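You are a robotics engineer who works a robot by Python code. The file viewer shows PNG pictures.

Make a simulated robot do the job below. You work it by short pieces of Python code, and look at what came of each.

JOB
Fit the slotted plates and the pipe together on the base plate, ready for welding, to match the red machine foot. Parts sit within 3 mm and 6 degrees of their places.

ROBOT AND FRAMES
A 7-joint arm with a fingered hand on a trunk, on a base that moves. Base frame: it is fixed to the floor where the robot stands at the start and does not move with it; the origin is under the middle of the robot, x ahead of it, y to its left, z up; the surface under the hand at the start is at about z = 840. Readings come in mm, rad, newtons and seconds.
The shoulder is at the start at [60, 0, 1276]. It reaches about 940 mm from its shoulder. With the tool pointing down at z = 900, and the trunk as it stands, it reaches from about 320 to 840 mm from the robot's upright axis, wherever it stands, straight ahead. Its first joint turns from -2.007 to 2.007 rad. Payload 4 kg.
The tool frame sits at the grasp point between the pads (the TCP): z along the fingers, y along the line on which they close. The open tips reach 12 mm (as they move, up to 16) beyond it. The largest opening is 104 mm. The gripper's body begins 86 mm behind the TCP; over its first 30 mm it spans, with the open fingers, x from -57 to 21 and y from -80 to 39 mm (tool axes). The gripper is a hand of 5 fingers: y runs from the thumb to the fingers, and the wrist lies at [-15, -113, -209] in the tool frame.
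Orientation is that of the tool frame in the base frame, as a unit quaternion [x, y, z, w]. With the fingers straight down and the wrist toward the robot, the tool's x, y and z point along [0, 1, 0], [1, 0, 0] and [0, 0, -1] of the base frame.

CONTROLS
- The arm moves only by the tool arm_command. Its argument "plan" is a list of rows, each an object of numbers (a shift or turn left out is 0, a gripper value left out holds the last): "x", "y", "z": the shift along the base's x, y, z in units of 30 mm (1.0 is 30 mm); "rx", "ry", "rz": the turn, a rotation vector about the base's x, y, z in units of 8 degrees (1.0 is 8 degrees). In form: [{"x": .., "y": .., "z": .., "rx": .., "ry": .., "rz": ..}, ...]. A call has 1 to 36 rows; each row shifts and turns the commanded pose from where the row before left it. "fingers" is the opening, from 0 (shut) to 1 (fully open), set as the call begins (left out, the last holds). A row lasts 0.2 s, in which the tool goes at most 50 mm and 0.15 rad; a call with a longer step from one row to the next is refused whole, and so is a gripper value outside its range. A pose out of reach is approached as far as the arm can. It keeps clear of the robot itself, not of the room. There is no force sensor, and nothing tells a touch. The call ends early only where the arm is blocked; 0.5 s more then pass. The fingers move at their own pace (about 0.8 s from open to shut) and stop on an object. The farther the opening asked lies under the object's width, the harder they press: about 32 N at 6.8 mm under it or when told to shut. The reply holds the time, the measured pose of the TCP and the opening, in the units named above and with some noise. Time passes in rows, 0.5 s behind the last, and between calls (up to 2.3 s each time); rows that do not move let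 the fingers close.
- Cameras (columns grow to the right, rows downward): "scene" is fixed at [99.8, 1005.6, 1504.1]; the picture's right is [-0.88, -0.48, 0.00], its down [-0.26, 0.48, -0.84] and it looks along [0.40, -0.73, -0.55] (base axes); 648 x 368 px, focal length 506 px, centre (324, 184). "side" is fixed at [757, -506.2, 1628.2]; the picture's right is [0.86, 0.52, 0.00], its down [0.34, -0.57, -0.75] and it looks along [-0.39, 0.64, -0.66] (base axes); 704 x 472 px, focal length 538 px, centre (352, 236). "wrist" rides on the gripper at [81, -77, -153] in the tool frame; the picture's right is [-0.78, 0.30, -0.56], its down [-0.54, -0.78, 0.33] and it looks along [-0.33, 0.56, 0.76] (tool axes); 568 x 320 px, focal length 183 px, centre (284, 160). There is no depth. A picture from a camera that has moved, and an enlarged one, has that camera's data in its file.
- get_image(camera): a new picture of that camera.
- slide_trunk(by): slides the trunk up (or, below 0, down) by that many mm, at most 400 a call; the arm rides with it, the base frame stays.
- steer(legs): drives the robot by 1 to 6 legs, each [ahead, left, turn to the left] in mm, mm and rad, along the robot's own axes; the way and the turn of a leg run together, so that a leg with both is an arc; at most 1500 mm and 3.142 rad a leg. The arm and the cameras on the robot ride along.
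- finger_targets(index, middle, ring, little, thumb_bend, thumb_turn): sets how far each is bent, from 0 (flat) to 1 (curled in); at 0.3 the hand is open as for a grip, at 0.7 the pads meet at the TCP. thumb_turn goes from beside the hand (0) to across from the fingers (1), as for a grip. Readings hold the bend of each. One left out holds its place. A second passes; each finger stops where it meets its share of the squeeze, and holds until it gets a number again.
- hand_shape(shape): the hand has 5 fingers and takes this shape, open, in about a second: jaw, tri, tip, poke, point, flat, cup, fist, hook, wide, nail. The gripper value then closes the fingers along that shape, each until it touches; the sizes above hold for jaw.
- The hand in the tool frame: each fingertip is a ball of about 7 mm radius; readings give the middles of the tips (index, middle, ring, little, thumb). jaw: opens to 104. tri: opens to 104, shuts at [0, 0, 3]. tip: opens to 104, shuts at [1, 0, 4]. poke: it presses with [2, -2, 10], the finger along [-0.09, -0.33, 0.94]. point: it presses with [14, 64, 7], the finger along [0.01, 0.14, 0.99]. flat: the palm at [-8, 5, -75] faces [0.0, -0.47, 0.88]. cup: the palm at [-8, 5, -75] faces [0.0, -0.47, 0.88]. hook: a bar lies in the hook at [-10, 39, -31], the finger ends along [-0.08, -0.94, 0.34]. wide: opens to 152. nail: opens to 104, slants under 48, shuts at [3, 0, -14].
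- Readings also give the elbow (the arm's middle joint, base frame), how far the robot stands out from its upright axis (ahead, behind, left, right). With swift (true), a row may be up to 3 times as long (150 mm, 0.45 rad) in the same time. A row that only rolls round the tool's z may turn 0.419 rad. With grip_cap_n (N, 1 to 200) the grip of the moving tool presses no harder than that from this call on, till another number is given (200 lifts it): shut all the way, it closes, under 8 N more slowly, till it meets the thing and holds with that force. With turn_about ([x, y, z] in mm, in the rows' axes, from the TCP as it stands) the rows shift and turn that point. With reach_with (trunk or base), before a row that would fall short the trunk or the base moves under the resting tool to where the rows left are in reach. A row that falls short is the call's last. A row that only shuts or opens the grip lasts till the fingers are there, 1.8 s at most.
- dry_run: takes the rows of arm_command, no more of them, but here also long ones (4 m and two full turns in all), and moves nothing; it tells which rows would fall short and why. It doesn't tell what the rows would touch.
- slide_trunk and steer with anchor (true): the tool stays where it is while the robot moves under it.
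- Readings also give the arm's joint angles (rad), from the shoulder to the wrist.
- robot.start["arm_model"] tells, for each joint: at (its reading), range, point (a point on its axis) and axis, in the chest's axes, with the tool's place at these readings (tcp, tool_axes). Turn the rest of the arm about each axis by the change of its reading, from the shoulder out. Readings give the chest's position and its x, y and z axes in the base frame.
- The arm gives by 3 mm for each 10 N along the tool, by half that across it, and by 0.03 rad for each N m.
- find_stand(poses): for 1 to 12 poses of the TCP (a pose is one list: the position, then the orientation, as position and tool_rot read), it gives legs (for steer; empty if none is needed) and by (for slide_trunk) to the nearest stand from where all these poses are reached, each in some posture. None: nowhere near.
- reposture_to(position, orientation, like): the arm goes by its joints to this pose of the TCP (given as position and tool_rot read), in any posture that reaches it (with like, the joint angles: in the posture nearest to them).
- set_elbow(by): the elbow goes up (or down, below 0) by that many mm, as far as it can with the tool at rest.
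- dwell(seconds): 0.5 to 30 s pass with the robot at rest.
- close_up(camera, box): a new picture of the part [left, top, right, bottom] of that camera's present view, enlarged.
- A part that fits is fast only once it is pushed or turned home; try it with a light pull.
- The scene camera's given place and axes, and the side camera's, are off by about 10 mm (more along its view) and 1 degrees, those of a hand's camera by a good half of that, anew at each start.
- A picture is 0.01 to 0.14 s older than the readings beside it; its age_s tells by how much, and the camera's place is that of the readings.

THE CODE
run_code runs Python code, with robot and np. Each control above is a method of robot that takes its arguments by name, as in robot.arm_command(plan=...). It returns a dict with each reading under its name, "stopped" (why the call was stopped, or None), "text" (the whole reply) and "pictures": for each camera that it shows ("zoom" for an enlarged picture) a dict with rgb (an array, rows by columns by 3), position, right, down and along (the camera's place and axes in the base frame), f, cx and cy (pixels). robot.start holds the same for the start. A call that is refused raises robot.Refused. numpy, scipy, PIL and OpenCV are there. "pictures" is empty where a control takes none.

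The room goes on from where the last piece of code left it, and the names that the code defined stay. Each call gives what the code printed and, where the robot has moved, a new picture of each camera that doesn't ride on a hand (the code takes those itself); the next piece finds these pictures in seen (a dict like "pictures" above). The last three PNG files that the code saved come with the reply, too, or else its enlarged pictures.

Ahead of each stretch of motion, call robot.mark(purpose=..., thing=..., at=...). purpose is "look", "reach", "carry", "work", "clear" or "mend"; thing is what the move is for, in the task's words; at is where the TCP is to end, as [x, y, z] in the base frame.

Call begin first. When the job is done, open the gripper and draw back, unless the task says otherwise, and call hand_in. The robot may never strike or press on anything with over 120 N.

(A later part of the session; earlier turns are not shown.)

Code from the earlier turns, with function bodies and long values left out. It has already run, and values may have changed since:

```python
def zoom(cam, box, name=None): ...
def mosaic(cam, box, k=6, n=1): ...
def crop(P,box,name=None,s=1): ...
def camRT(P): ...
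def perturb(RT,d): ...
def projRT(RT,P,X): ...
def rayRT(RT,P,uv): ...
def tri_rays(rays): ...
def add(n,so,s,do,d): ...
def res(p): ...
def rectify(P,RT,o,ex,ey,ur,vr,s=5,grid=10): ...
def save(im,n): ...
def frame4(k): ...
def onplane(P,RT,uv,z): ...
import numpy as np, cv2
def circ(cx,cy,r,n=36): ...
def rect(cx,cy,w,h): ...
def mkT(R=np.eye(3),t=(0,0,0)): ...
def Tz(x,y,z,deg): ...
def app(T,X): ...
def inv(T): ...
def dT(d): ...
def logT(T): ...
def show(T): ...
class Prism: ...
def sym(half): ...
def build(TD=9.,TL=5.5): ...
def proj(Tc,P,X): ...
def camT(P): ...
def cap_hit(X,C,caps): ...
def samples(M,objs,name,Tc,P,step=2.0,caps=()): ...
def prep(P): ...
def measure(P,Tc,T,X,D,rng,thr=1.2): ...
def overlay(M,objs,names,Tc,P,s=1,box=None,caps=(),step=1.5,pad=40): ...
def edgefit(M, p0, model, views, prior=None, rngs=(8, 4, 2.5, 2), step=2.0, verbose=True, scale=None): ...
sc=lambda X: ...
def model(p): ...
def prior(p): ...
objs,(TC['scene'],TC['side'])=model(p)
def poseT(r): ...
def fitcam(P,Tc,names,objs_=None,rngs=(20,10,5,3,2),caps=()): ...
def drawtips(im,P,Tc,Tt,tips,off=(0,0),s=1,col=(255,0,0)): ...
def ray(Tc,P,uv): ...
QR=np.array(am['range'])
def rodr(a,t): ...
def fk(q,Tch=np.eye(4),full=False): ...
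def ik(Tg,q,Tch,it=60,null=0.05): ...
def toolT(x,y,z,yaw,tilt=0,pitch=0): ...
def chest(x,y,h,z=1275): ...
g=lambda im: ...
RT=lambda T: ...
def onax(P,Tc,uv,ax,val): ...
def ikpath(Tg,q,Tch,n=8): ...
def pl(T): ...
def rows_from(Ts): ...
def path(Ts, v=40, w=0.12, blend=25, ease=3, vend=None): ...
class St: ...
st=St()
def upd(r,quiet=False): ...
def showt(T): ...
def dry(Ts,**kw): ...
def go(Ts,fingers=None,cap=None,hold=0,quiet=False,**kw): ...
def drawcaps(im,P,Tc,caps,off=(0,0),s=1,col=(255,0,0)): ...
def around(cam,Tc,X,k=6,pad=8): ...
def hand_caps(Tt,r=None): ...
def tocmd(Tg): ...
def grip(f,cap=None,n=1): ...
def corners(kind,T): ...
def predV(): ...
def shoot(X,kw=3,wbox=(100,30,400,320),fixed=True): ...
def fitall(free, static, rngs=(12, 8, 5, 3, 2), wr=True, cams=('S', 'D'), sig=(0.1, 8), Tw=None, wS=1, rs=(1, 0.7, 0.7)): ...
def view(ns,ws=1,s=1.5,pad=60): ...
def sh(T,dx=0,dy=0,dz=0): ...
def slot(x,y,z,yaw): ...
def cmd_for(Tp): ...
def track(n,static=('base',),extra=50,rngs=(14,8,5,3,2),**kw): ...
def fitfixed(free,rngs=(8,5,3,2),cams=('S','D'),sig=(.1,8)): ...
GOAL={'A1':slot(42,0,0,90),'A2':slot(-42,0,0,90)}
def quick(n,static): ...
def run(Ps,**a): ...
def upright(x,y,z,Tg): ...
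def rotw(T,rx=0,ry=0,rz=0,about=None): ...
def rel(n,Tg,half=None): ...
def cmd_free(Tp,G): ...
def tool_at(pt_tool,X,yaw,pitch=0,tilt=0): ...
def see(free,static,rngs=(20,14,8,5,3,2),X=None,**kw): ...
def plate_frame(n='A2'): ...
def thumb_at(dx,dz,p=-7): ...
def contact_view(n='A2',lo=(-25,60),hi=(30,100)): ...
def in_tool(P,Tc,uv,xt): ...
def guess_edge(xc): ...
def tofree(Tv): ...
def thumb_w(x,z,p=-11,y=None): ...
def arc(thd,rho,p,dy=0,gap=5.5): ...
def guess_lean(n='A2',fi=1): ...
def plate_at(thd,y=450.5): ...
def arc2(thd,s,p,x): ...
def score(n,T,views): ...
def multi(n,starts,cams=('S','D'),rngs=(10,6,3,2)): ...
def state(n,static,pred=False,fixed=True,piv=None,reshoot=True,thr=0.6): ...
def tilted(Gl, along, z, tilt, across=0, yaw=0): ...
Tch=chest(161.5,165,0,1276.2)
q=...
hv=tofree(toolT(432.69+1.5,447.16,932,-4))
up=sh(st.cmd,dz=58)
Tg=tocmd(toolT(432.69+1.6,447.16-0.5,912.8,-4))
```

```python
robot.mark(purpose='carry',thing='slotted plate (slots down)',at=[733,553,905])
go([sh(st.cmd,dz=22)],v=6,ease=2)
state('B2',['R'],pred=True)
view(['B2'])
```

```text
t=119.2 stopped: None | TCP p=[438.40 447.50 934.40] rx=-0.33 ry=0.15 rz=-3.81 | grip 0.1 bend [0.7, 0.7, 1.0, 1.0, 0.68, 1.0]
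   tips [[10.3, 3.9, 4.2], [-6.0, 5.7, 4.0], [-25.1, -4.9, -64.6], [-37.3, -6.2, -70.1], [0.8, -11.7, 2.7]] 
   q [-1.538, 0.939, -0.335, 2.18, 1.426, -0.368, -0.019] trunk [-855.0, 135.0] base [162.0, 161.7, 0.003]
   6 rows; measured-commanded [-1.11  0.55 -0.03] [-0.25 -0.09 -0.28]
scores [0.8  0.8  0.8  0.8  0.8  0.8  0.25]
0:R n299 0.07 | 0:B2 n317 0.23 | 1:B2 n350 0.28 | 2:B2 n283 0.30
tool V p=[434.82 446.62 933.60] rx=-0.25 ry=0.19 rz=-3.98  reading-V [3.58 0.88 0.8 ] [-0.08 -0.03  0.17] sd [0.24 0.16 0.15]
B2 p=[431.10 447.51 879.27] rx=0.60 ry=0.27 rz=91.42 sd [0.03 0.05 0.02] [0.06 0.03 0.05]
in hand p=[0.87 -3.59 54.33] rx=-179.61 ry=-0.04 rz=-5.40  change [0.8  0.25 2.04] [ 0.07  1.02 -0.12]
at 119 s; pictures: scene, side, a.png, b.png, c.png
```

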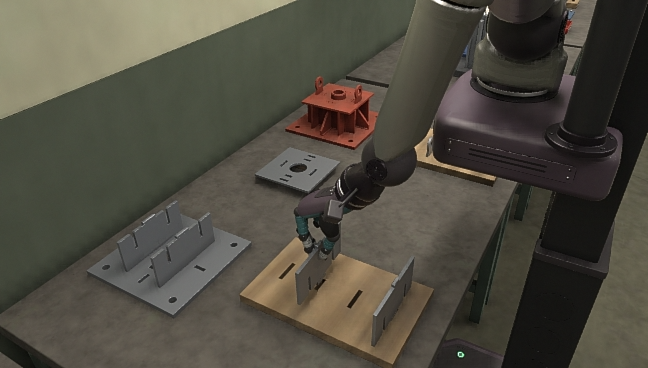

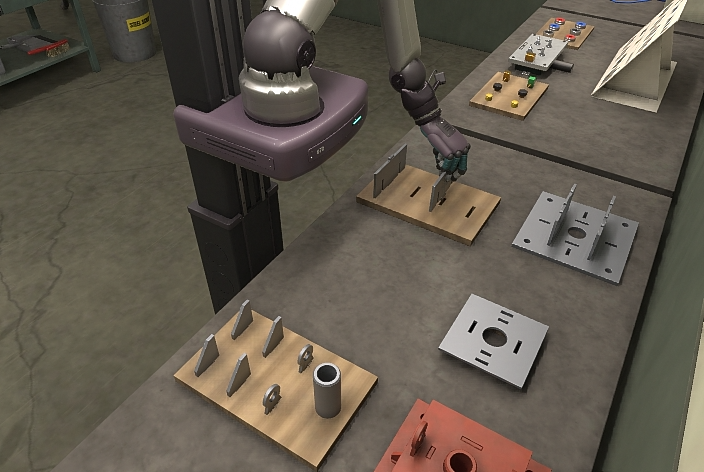

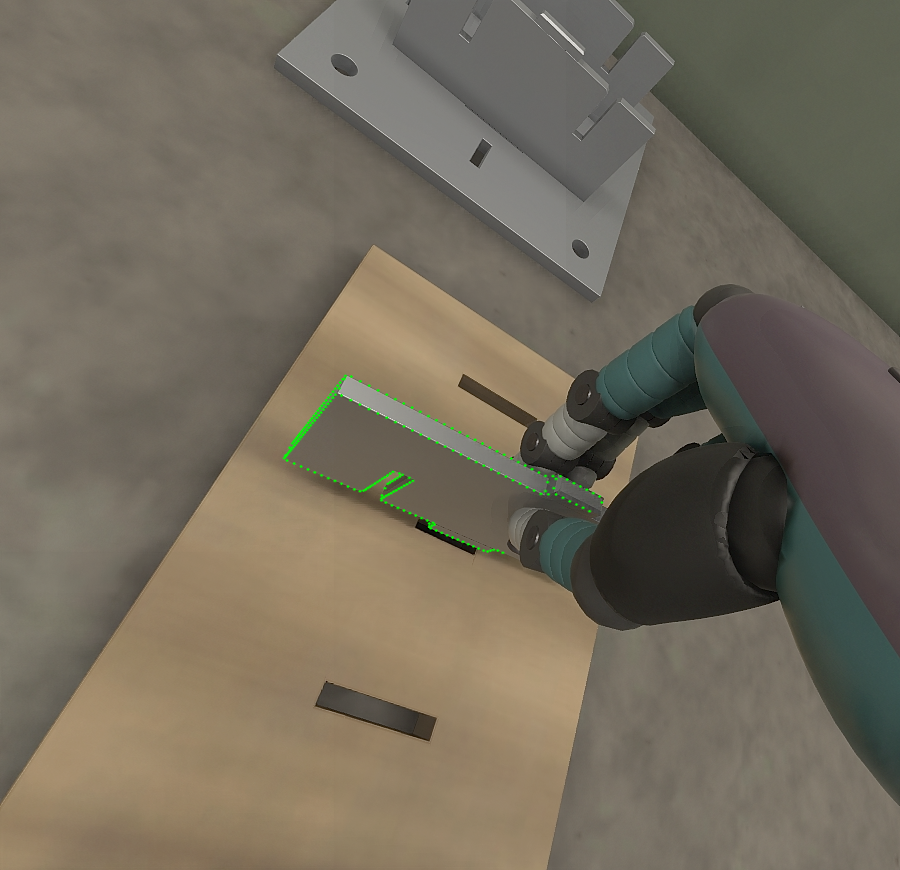

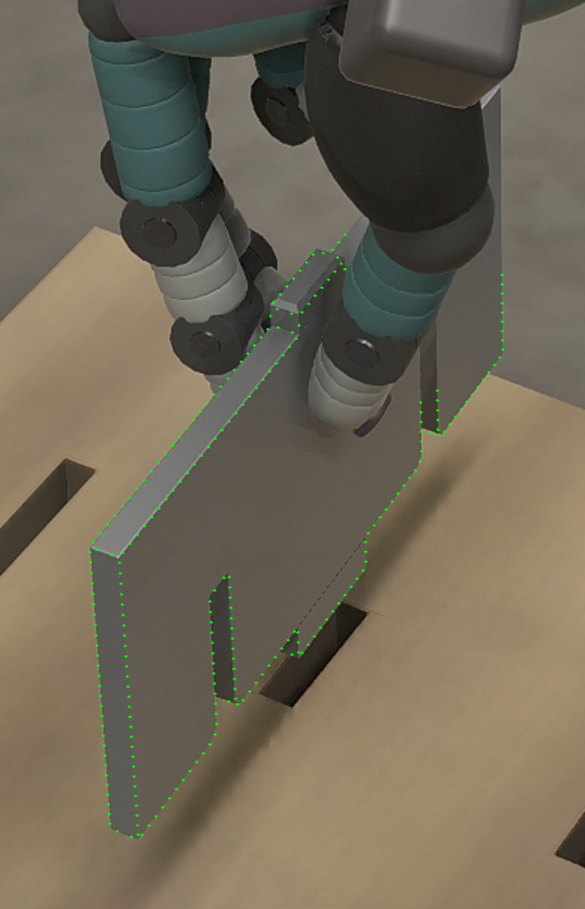

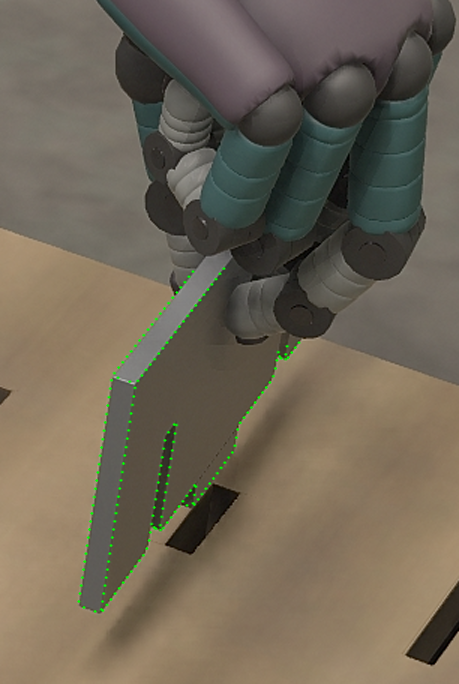

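```python
Gl=GOAL['B2']
W=[cmd_for(Tz(500,480,915,125)),cmd_for(Tz(590,530,941,165)),cmd_for(Gl@Tz(30,0,91,0)),cmd_for(Gl@Tz(0,0,83,0))]
kw=dict(v=20,w=.09,ease=4,blend=30)
o=dry(W,**kw)
if 'every row is in reach' in o['text']:
    go(W,**kw)
    state('B2',['base','A1','A2'],pred=True); view(['B2','A1','A2','base'])
```

```text
25 rows: every row is in reach
fingertips at the last pose, as now bent (base frame): [[723.0, 562.0, 985.0], [740.0, 563.0, 985.0], [758.0, 550.0, 1054.0], [769.0, 547.0, 1059.0], [732.0, 546.0, 986.0]]
t=125.2 stopped: None | TCP p=[732.90 556.60 988.00] rx=0.23 ry=-0.10 rz=84.27 | grip 0.1 bend [0.7, 0.7, 1.0, 1.0, 0.68, 1.0]
   tips [[10.3, 3.9, 4.2], [-7.9, 5.2, 4.1], [-25.1, -4.9, -64.6], [-37.3, -6.2, -70.1], [1.2, -10.9, 3.5]] 
   q [0.002, 1.424, 1.075, 1.138, -0.757, 0.642, -0.726] trunk [-855.0, 135.0] base [162.0, 161.7, 0.003]
   25 rows; measured-commanded [-1.66  0.29 -0.08] [-0.21  0.02 -0.16]
scores [0.69 0.69 0.69 0.69 0.69 0.69 0.69]
0:base n654 0.29 | 0:A1 n283 0.21 | 0:A2 n378 0.40 | 0:B2 n311 0.40 | 1:B2 n352 0.32 | 2:B2 n470 0.38
tool V p=[730.49 557.97 986.81] rx=0.37 ry=-0.28 rz=84.18  reading-V [ 2.41 -1.37  1.19] [-0.19 -0.12  0.09] sd [0.11 0.11 0.09]
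B2 p=[728.75 554.37 932.11] rx=0.51 ry=0.22 rz=178.74 sd [0.04 0.03 0.03] [0.03 0.04 0.03]
in hand p=[1.02 -4.03 54.69] rx=-179.18 ry=-0.56 rz=-4.56  change [ 0.44  0.51 -0.85] [ 0.19  0.42 -0.36]
B2 vs place: dpos [ 0.14  1.51 82.21] drot [-0.51 -0.22 -0.64] | tab corners (along, across, height) [-0.17 -1.27 72.86] [-0.17 -1.58 72.76]
at 125 s; pictures: scene, side, a.png, b.png, c.png
```

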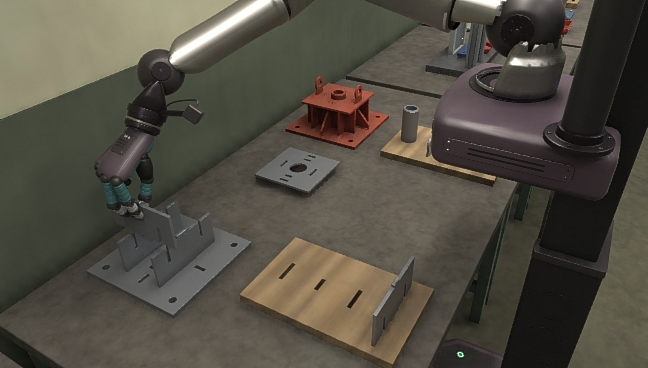

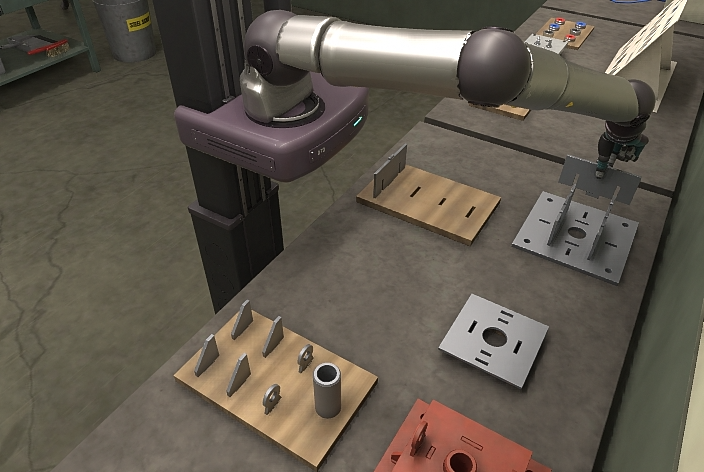

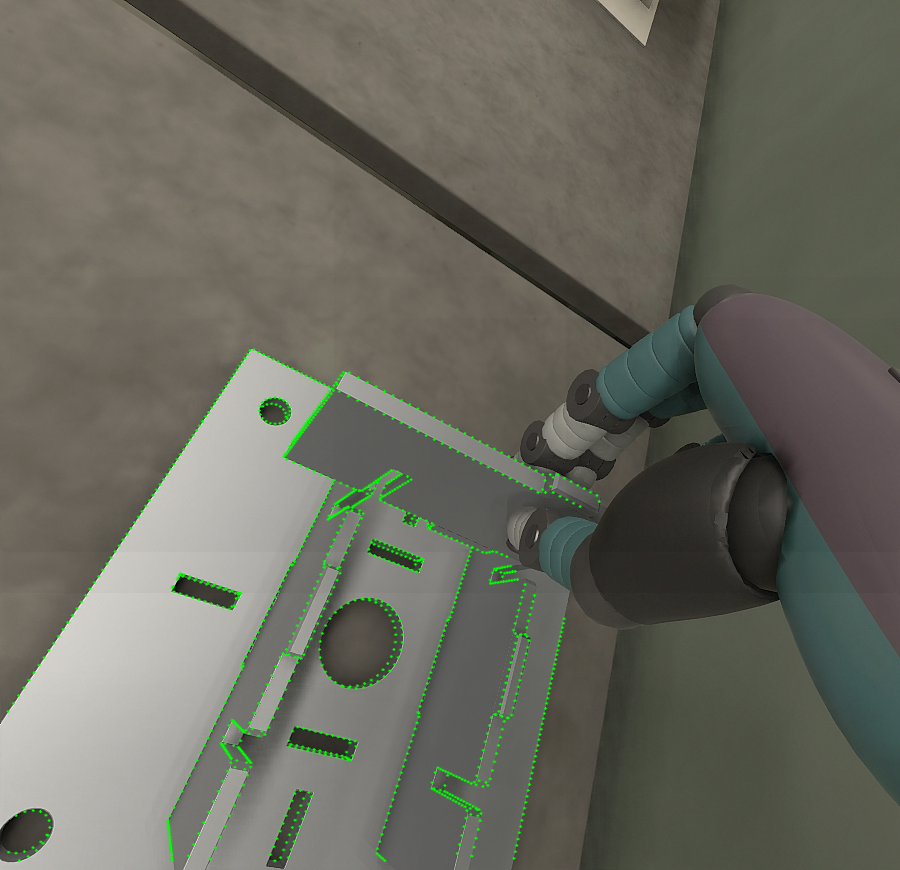

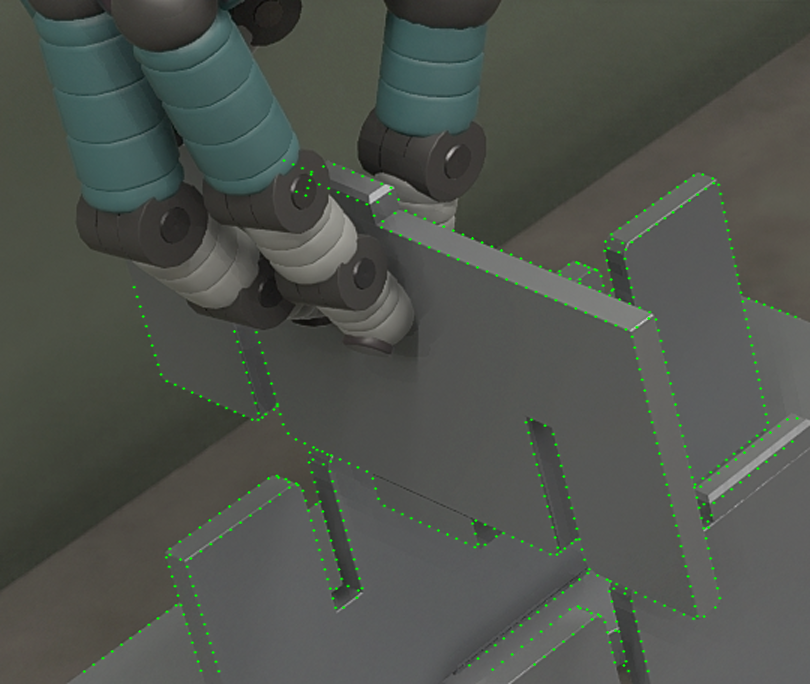

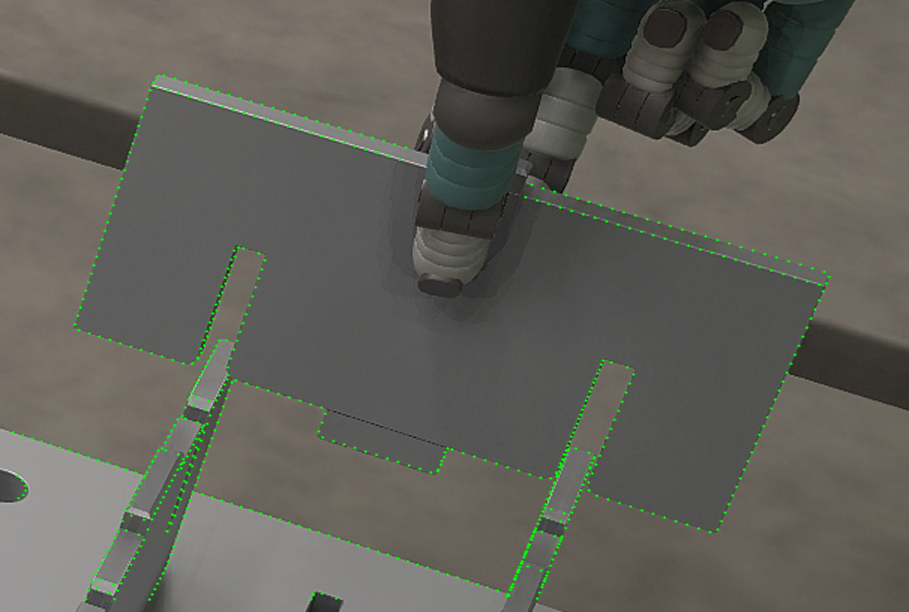

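```python
X=np.vstack([corners(*objs[n]) for n in ('A1','A2','B2')]); shoot(X)
fitall(['A1','A2','B2'],['base'],rngs=(3,2,2),Tw=st.Tw); st.G=inv(st.V)@objs['B2'][1]
for n in ('A1','A2','B2'): rel(n,GOAL[n])
go([cmd_for(Gl@Tz(0,0,74,0)),cmd_for(Gl@Tz(0,0,40,0))],v=8,w=.03,ease=2,blend=3)
state('B2',['base','A1','A2'],pred=True); view(['B2','A1','A2','base'])
```

```text
0:base n655 0.21 | 0:A1 n284 0.25 | 0:A2 n378 0.36 | 0:B2 n276 0.34 | 1:A1 n329 0.23 | 1:A2 n439 0.26 | 1:B2 n348 0.32 | 2:A1 n504 0.22 | 2:A2 n391 0.36 | 2:B2 n469 0.43
tool V p=[730.34 557.91 986.94] rx=0.32 ry=-0.31 rz=84.18  reading-V [ 2.56 -1.31  1.06] [-0.22 -0.07  0.09] sd [0.11 0.11 0.1 ]
A1 p=[770.46 510.50 850.11] rx=-0.21 ry=0.01 rz=89.55 sd [0.03 0.04 0.02] [0.05 0.03 0.04]
A2 p=[686.26 510.92 850.07] rx=-0.14 ry=0.01 rz=89.23 sd [0.04 0.04 0.02] [0.05 0.04 0.04]
B2 p=[728.72 554.39 932.10] rx=0.49 ry=0.23 rz=178.73 sd [0.04 0.03 0.03] [0.03 0.04 0.03]
A1 vs place: dpos [0.32 0.09 0.22] drot [-0.01 -0.21  0.16] | tab corners (along, across, height) [ 0.09 -0.42 -9.18] [ 0.09 -0.29 -9.19]
A2 vs place: dpos [ 0.11 -0.39  0.18] drot [-0.01 -0.14 -0.15] | tab corners (along, across, height) [-0.39 -0.08 -9.22] [-0.39 -0.2  -9.22]
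B2 vs place: dpos [ 0.11  1.53 82.2 ] drot [-0.49 -0.22 -0.65] | tab corners (along, across, height) [-0.14 -1.29 72.86] [-0.15 -1.61 72.75]
t=127.0 stopped: None | TCP p=[732.30 555.50 947.90] rx=0.60 ry=-0.66 rz=84.72 | grip 0.1 bend [0.69, 0.7, 1.0, 1.0, 0.68, 1.0]
   tips [[9.9, 3.8, 5.0], [-6.8, 6.0, 4.0], [-25.1, -4.9, -64.6], [-37.3, -6.2, -70.1], [2.6, -10.3, 3.7]] 
   q [-0.003, 1.506, 1.061, 1.103, -0.761, 0.609, -0.789] trunk [-855.0, 135.0] base [162.0, 161.7, 0.003]
   7 rows; measured-commanded [-2.31  1.17  2.  ] [-0.11  0.11 -0.35]
scores [0.74 0.74 0.74 0.74 0.74 0.74 0.74]
0:base n647 0.26 | 0:A1 n193 0.46 | 0:A2 n313 0.37 | 0:B2 n293 0.37 | 1:B2 n268 0.33 | 2:B2 n404 0.43
tool V p=[729.66 555.43 945.75] rx=0.66 ry=-0.63 rz=84.69  reading-V [2.64 0.07 2.15] [ 0.02 -0.06  0.04] sd [0.1  0.1  0.07]
B2 p=[727.94 551.34 890.62] rx=1.56 ry=0.60 rz=178.08 sd [0.04 0.04 0.04] [0.03 0.04 0.04]
in hand p=[0.69 -4.85 55.10] rx=-177.76 ry=-1.22 rz=-3.40  change [ 1.43  0.67 -1.17] [-0.18  0.9  -0.29]
B2 vs place: dpos [-0.64 -1.53 40.72] drot [-1.57 -0.58 -1.31] | tab corners (along, across, height) [ 0.55  2.11 31.47] [ 0.54  1.47 31.18]
at 127 s; pictures: scene, side, a.png, b.png, c.png
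```

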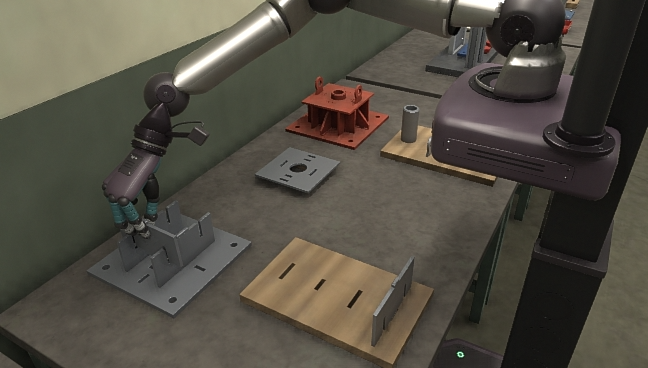

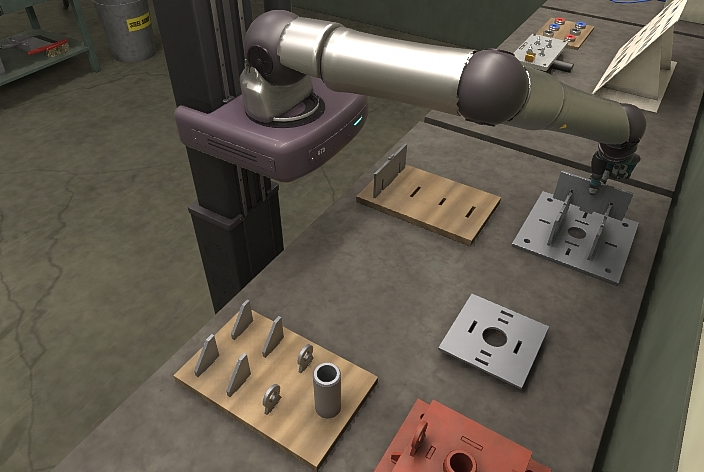

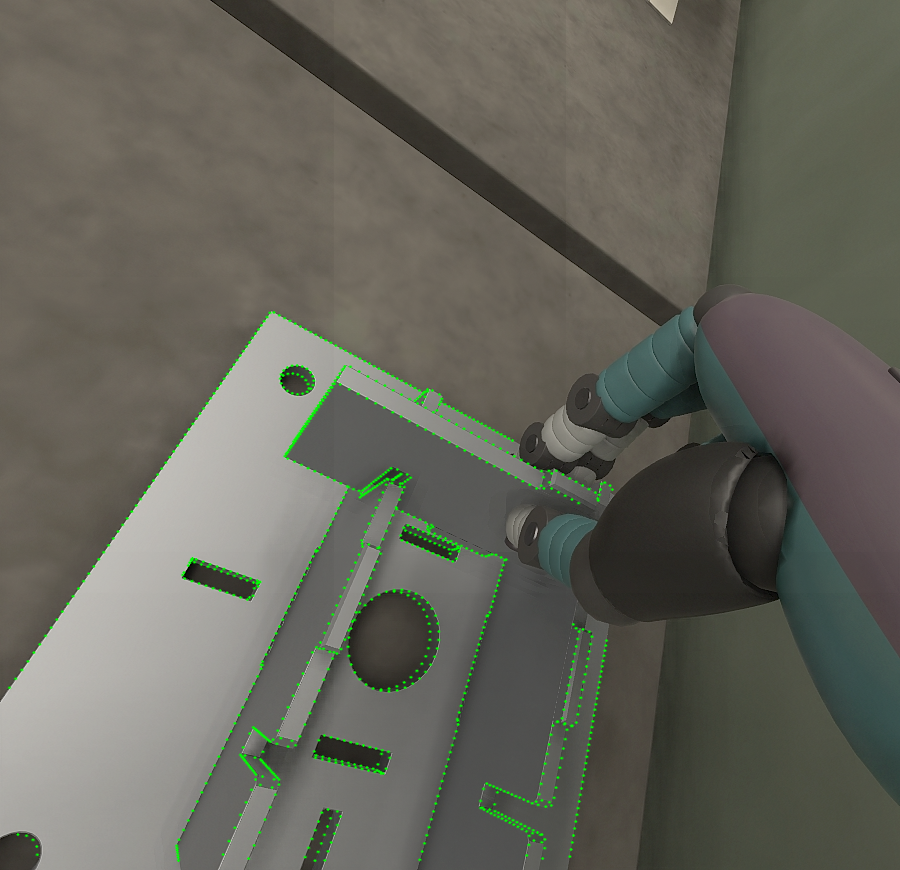

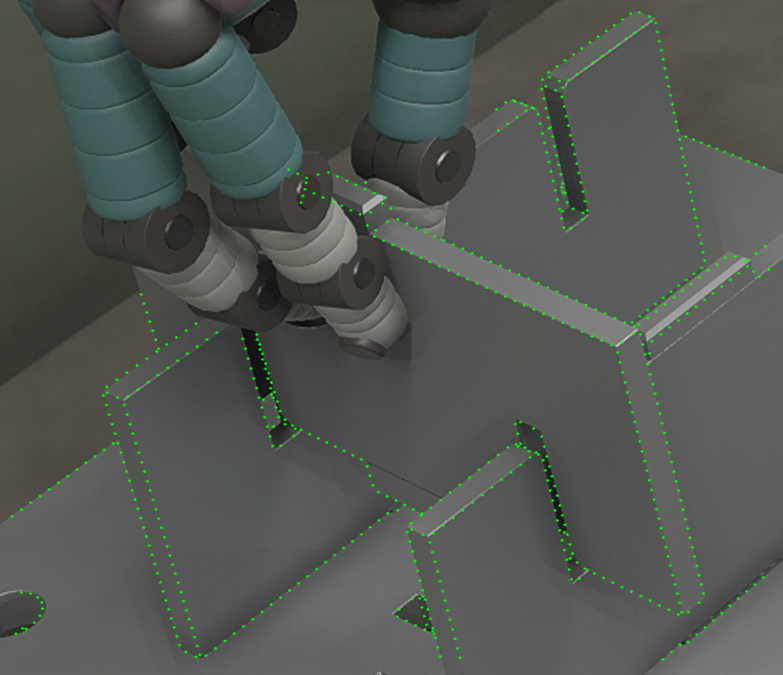

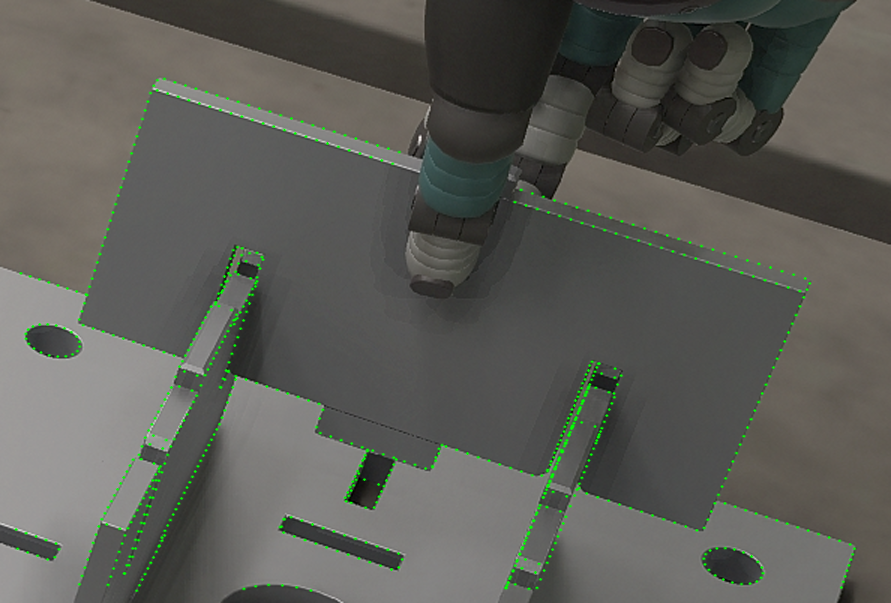

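```python
Gb=Gl@Tz(-0.15,0.1,0,0.2)
go([cmd_for(Gb@Tz(0,0,38.5,0)),cmd_for(Gb@Tz(0,0,13,0))],v=5,w=.02,ease=2,blend=1)
state('B2',['base','A1','A2'],pred=True); view(['B2','A1','A2','base'])
```

```text
t=129.4 stopped: None | TCP p=[733.80 555.10 919.40] rx=1.10 ry=-2.14 rz=86.42 | grip 0.1 bend [0.69, 0.7, 1.0, 1.0, 0.68, 1.0]
   tips [[10.2, 4.7, 4.5], [-6.8, 6.0, 4.0], [-25.1, -4.9, -64.6], [-37.3, -6.2, -70.1], [0.9, -10.5, 2.7]] 
   q [-0.003, 1.592, 1.091, 1.042, -0.747, 0.618, -0.897] trunk [-855.0, 135.0] base [162.0, 161.7, 0.003]
   9 rows; measured-commanded [-2.07  0.81  1.14] [-0.17 -0.07 -0.15]
scores [0.77 0.77 0.77 0.77 0.77 0.77 0.77]
0:base n564 0.34 | 0:A1 n169 0.53 | 0:A2 n304 0.41 | 0:B2 n252 0.26 | 1:B2 n268 0.42 | 2:B2 n412 0.33
tool V p=[731.70 555.72 918.03] rx=1.12 ry=-2.23 rz=86.39  reading-V [ 2.1  -0.62  1.37] [-0.08 -0.01  0.03] sd [0.09 0.1  0.06]
B2 p=[728.44 552.35 862.85] rx=0.83 ry=-1.32 rz=179.66 sd [0.04 0.04 0.04] [0.03 0.04 0.04]
in hand p=[1.97 -5.71 55.05] rx=-176.88 ry=0.33 rz=-3.21  change [ 0.89 -1.56 -0.11] [1.33 0.78 0.05]
B2 vs place: dpos [-0.15 -0.51 12.95] drot [-0.84  1.32  0.29] | tab corners (along, across, height) [0.37 0.58 3.23] [0.36 0.72 3.88]
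at 129 s; pictures: scene, side, a.png, b.png, c.png
```

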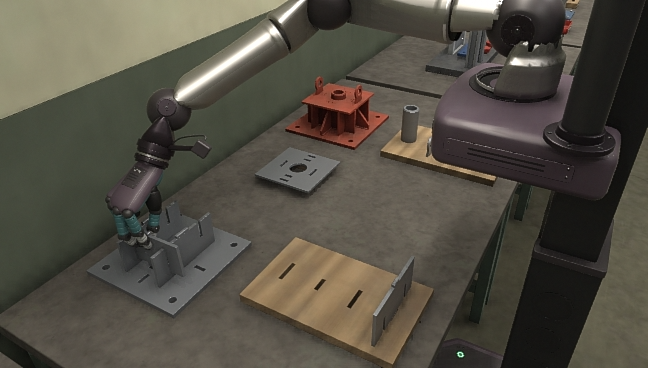

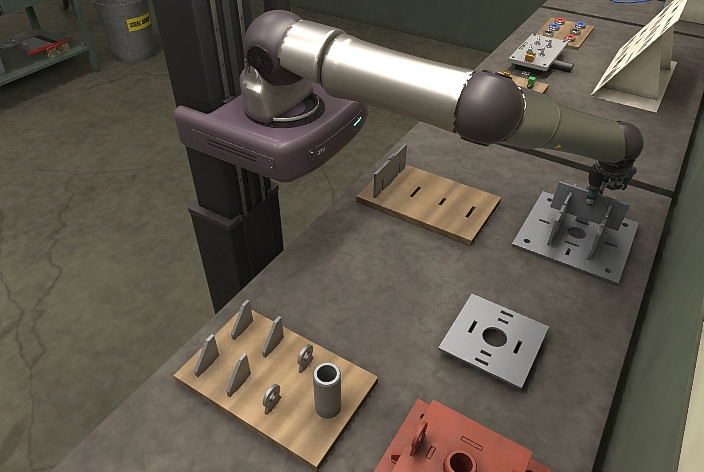

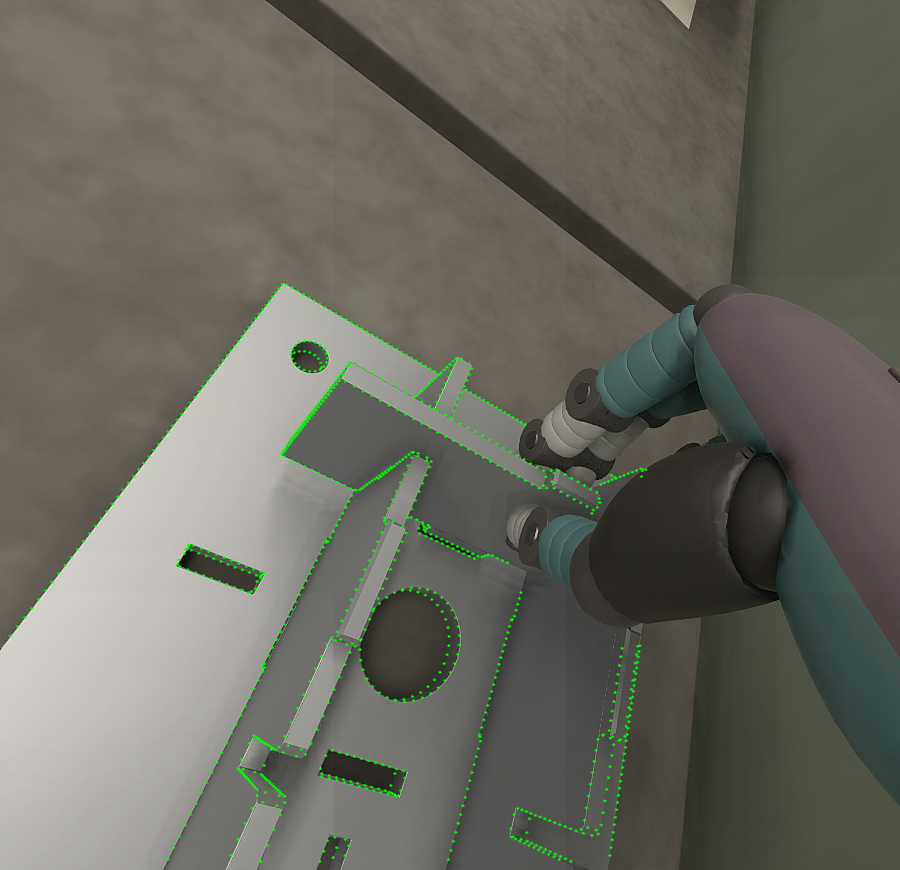

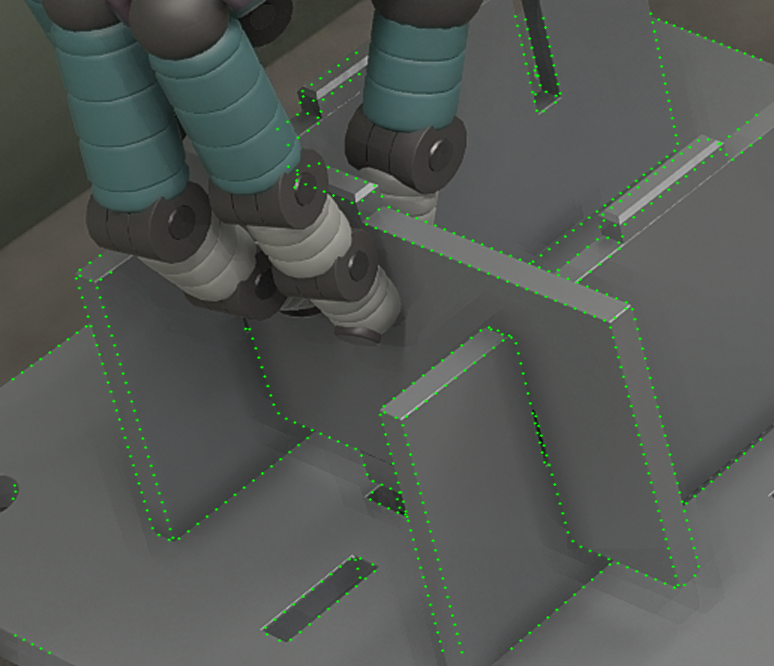

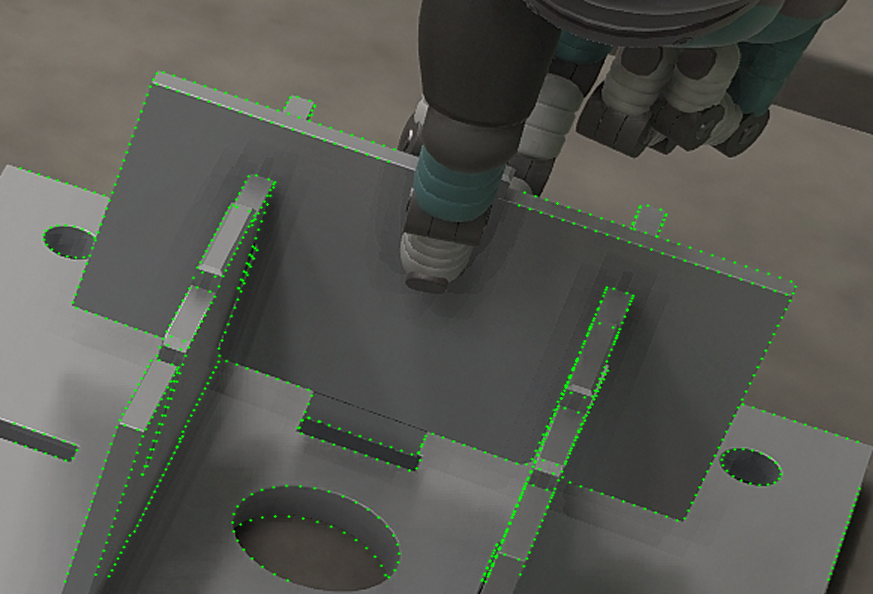

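```python
T0=objs['B2'][1]
half=T0@dT(0.6*logT(inv(T0)@(Gl@Tz(0,0,13,0.1))))
go([cmd_for(sh(half,dz=-2)),cmd_for(sh(half,dz=-14.2))],v=3.5,w=.02,ease=1,blend=1)
state('B2',['base','A1','A2'],pred=True); view(['B2','A1','A2','base'])
```

```text
t=130.9 stopped: None | TCP p=[734.80 554.30 907.40] rx=0.31 ry=-2.63 rz=86.55 | grip 0.1 bend [0.7, 0.7, 1.0, 1.0, 0.68, 1.0]
   tips [[10.2, 4.7, 4.5], [-6.8, 6.0, 4.0], [-25.1, -4.9, -64.6], [-37.3, -6.2, -70.1], [0.9, -10.5, 2.7]] 
   q [-0.002, 1.613, 1.084, 1.044, -0.754, 0.586, -0.913] trunk [-855.0, 135.0] base [162.0, 161.7, 0.003]
   6 rows; measured-commanded [-0.41  0.19  3.25] [-0.23 -0.09  0.05]
scores [0.74 0.74 0.74 0.74 0.74 0.74 0.74]
0:base n492 0.28 | 0:A1 n152 0.38 | 0:A2 n310 0.43 | 0:B2 n249 0.54 | 1:B2 n257 0.28 | 2:B2 n332 0.24
tool V p=[730.42 555.57 905.70] rx=0.40 ry=-2.68 rz=86.43  reading-V [ 4.38 -1.27  1.7 ] [-0.05 -0.09  0.12] sd [0.09 0.09 0.06]
B2 p=[728.43 552.70 850.20] rx=0.36 ry=0.04 rz=179.65 sd [0.05 0.04 0.04] [0.04 0.06 0.04]
in hand p=[1.43 -5.58 55.31] rx=-176.94 ry=-0.28 rz=-3.22  change [-0.06  0.61 -0.02] [-0.55 -0.11 -0.25]
B2 vs place: dpos [-0.16 -0.17  0.3 ] drot [-0.36 -0.04  0.27] | tab corners (along, across, height) [ 0.16  0.16 -9.09] [ 0.16  0.29 -9.1 ]
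at 131 s; pictures: scene, side, a.png, b.png, c.png
```

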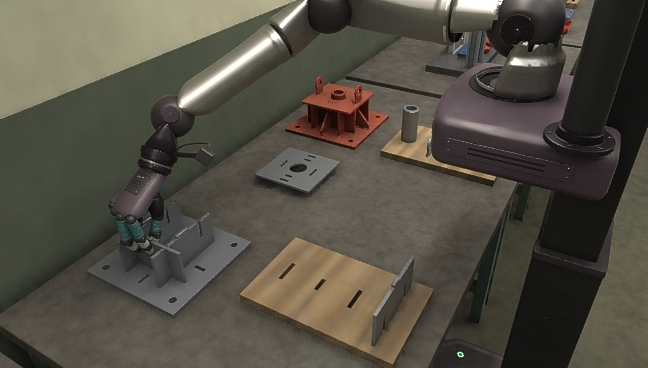

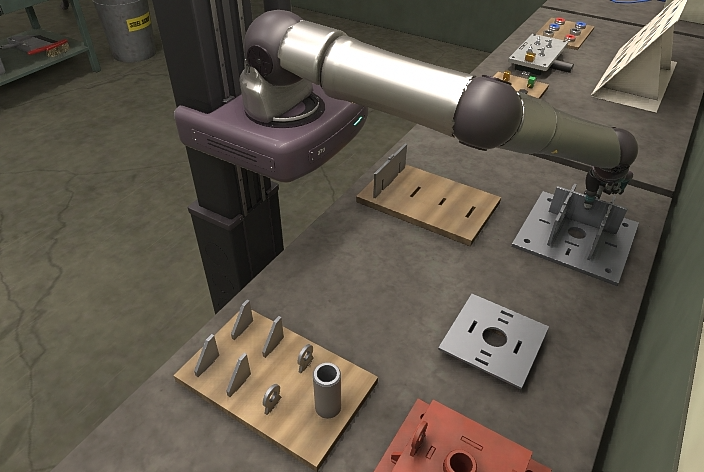

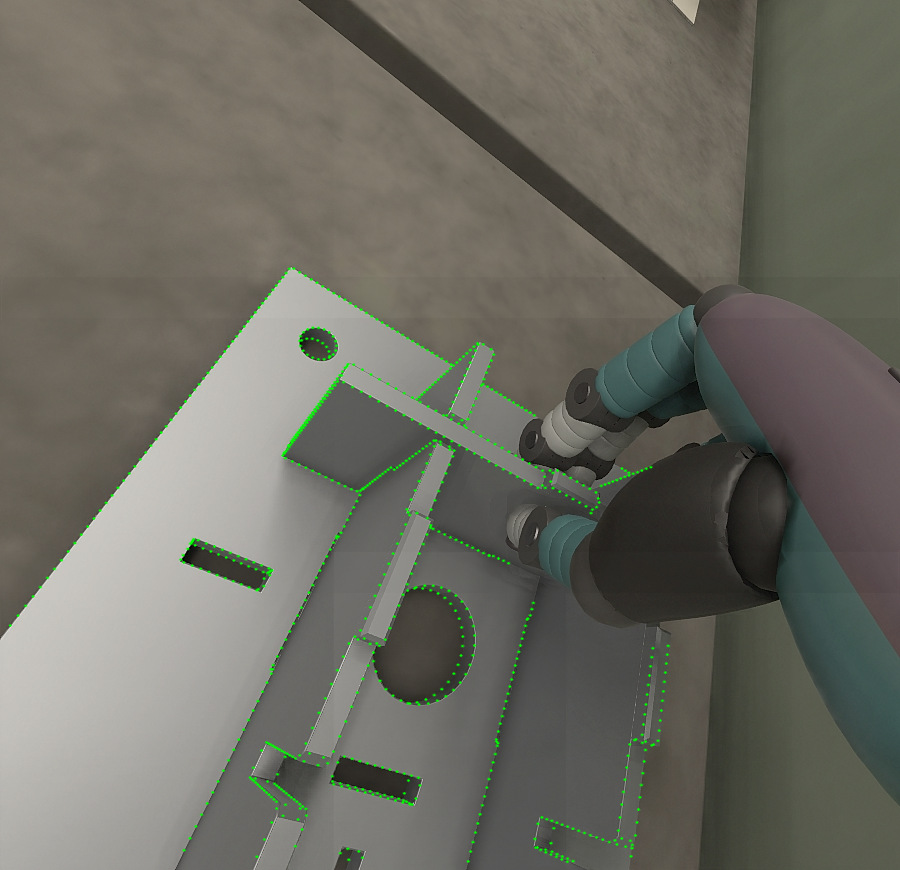

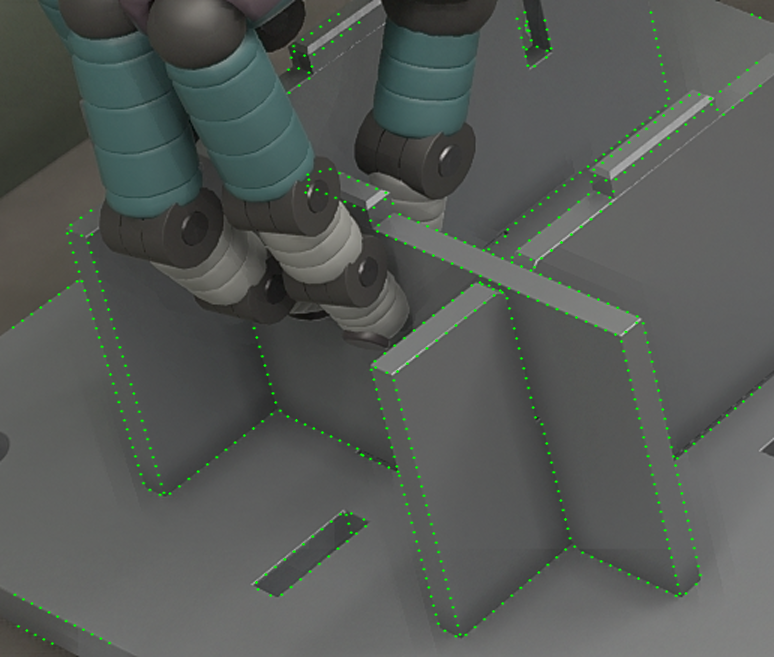

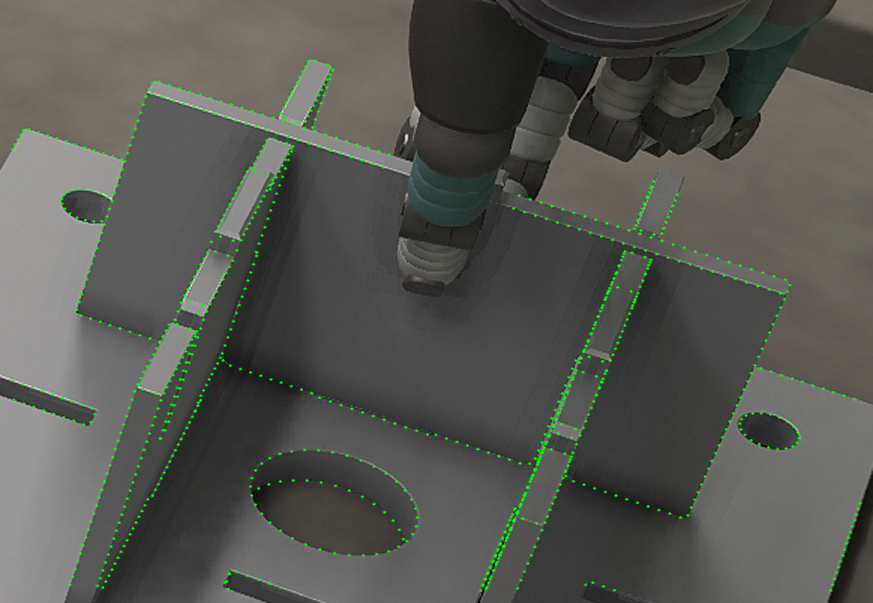

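```python
hv=tofree(toolT(292.42+2.0,449.38-0.3,932,-4))
up=sh(st.cmd,dz=62)
W=[up,sh(hv,dz=36),hv]; kw=dict(v=45,w=.14,blend=20)
o=dry(W,**kw)
if 'every row is in reach' in o['text']:
    robot.mark(purpose='clear',thing='slotted plate (slots down)',at=[735,554,965])
    grip(0.36)
    robot.mark(purpose='reach',thing='second slotted plate (slots down)',at=[298,449,913])
    go(W,**kw)
    see([],['R','B1'],X=corners(*objs['B1'])); view(['R','B1'])
```

```text
16 rows: every row is in reach
fingertips at the last pose, as now bent (base frame): [[303.0, 461.0, 928.0], [302.0, 443.0, 928.0], [290.0, 426.0, 997.0], [288.0, 414.0, 1002.0], [287.0, 452.0, 929.0]]
t=132.5 stopped: None | TCP p=[732.90 555.50 903.60] rx=0.42 ry=-2.63 rz=86.55 | grip 36.8 bend [0.55, 0.55, 0.95, 0.97, 0.56, 1.0]
   tips [[9.5, 25.5, 4.1], [-8.7, 26.8, 4.5], [-25.1, -6.5, -56.7], [-35.8, -8.3, -62.1], [-0.3, -27.1, 3.5]] 
   q [-0.005, 1.618, 1.084, 1.037, -0.752, 0.588, -0.916] trunk [-855.0, 135.0] base [162.0, 161.7, 0.003]
t=137.0 stopped: None | TCP p=[296.40 451.90 930.40] rx=-0.25 ry=0.07 rz=-4.13 | grip 36.8 bend [0.55, 0.55, 0.95, 0.96, 0.56, 1.0]
   tips [[9.5, 25.5, 4.1], [-8.7, 26.8, 4.5], [-25.7, -7.2, -54.8], [-35.8, -8.3, -62.1], [-0.3, -27.1, 3.5]] 
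   q [-1.67, 0.904, 0.037, 2.211, 1.791, -0.677, -0.033] trunk [-855.0, 135.0] base [162.0, 161.7, 0.003]
   16 rows; measured-commanded [-2.52  2.52 -1.4 ] [-0.24  0.09 -0.13]
0:R n613 0.18 | 0:B1 n295 0.30
tool V p=[292.60 449.59 931.15] rx=-0.15 ry=-0.07 rz=-4.22  reading-V [ 3.8   2.31 -0.75] [-0.09  0.15  0.08] sd [0.21 0.14 0.12]
at 137 s; pictures: scene, side, a.png, b.png, c.png
```

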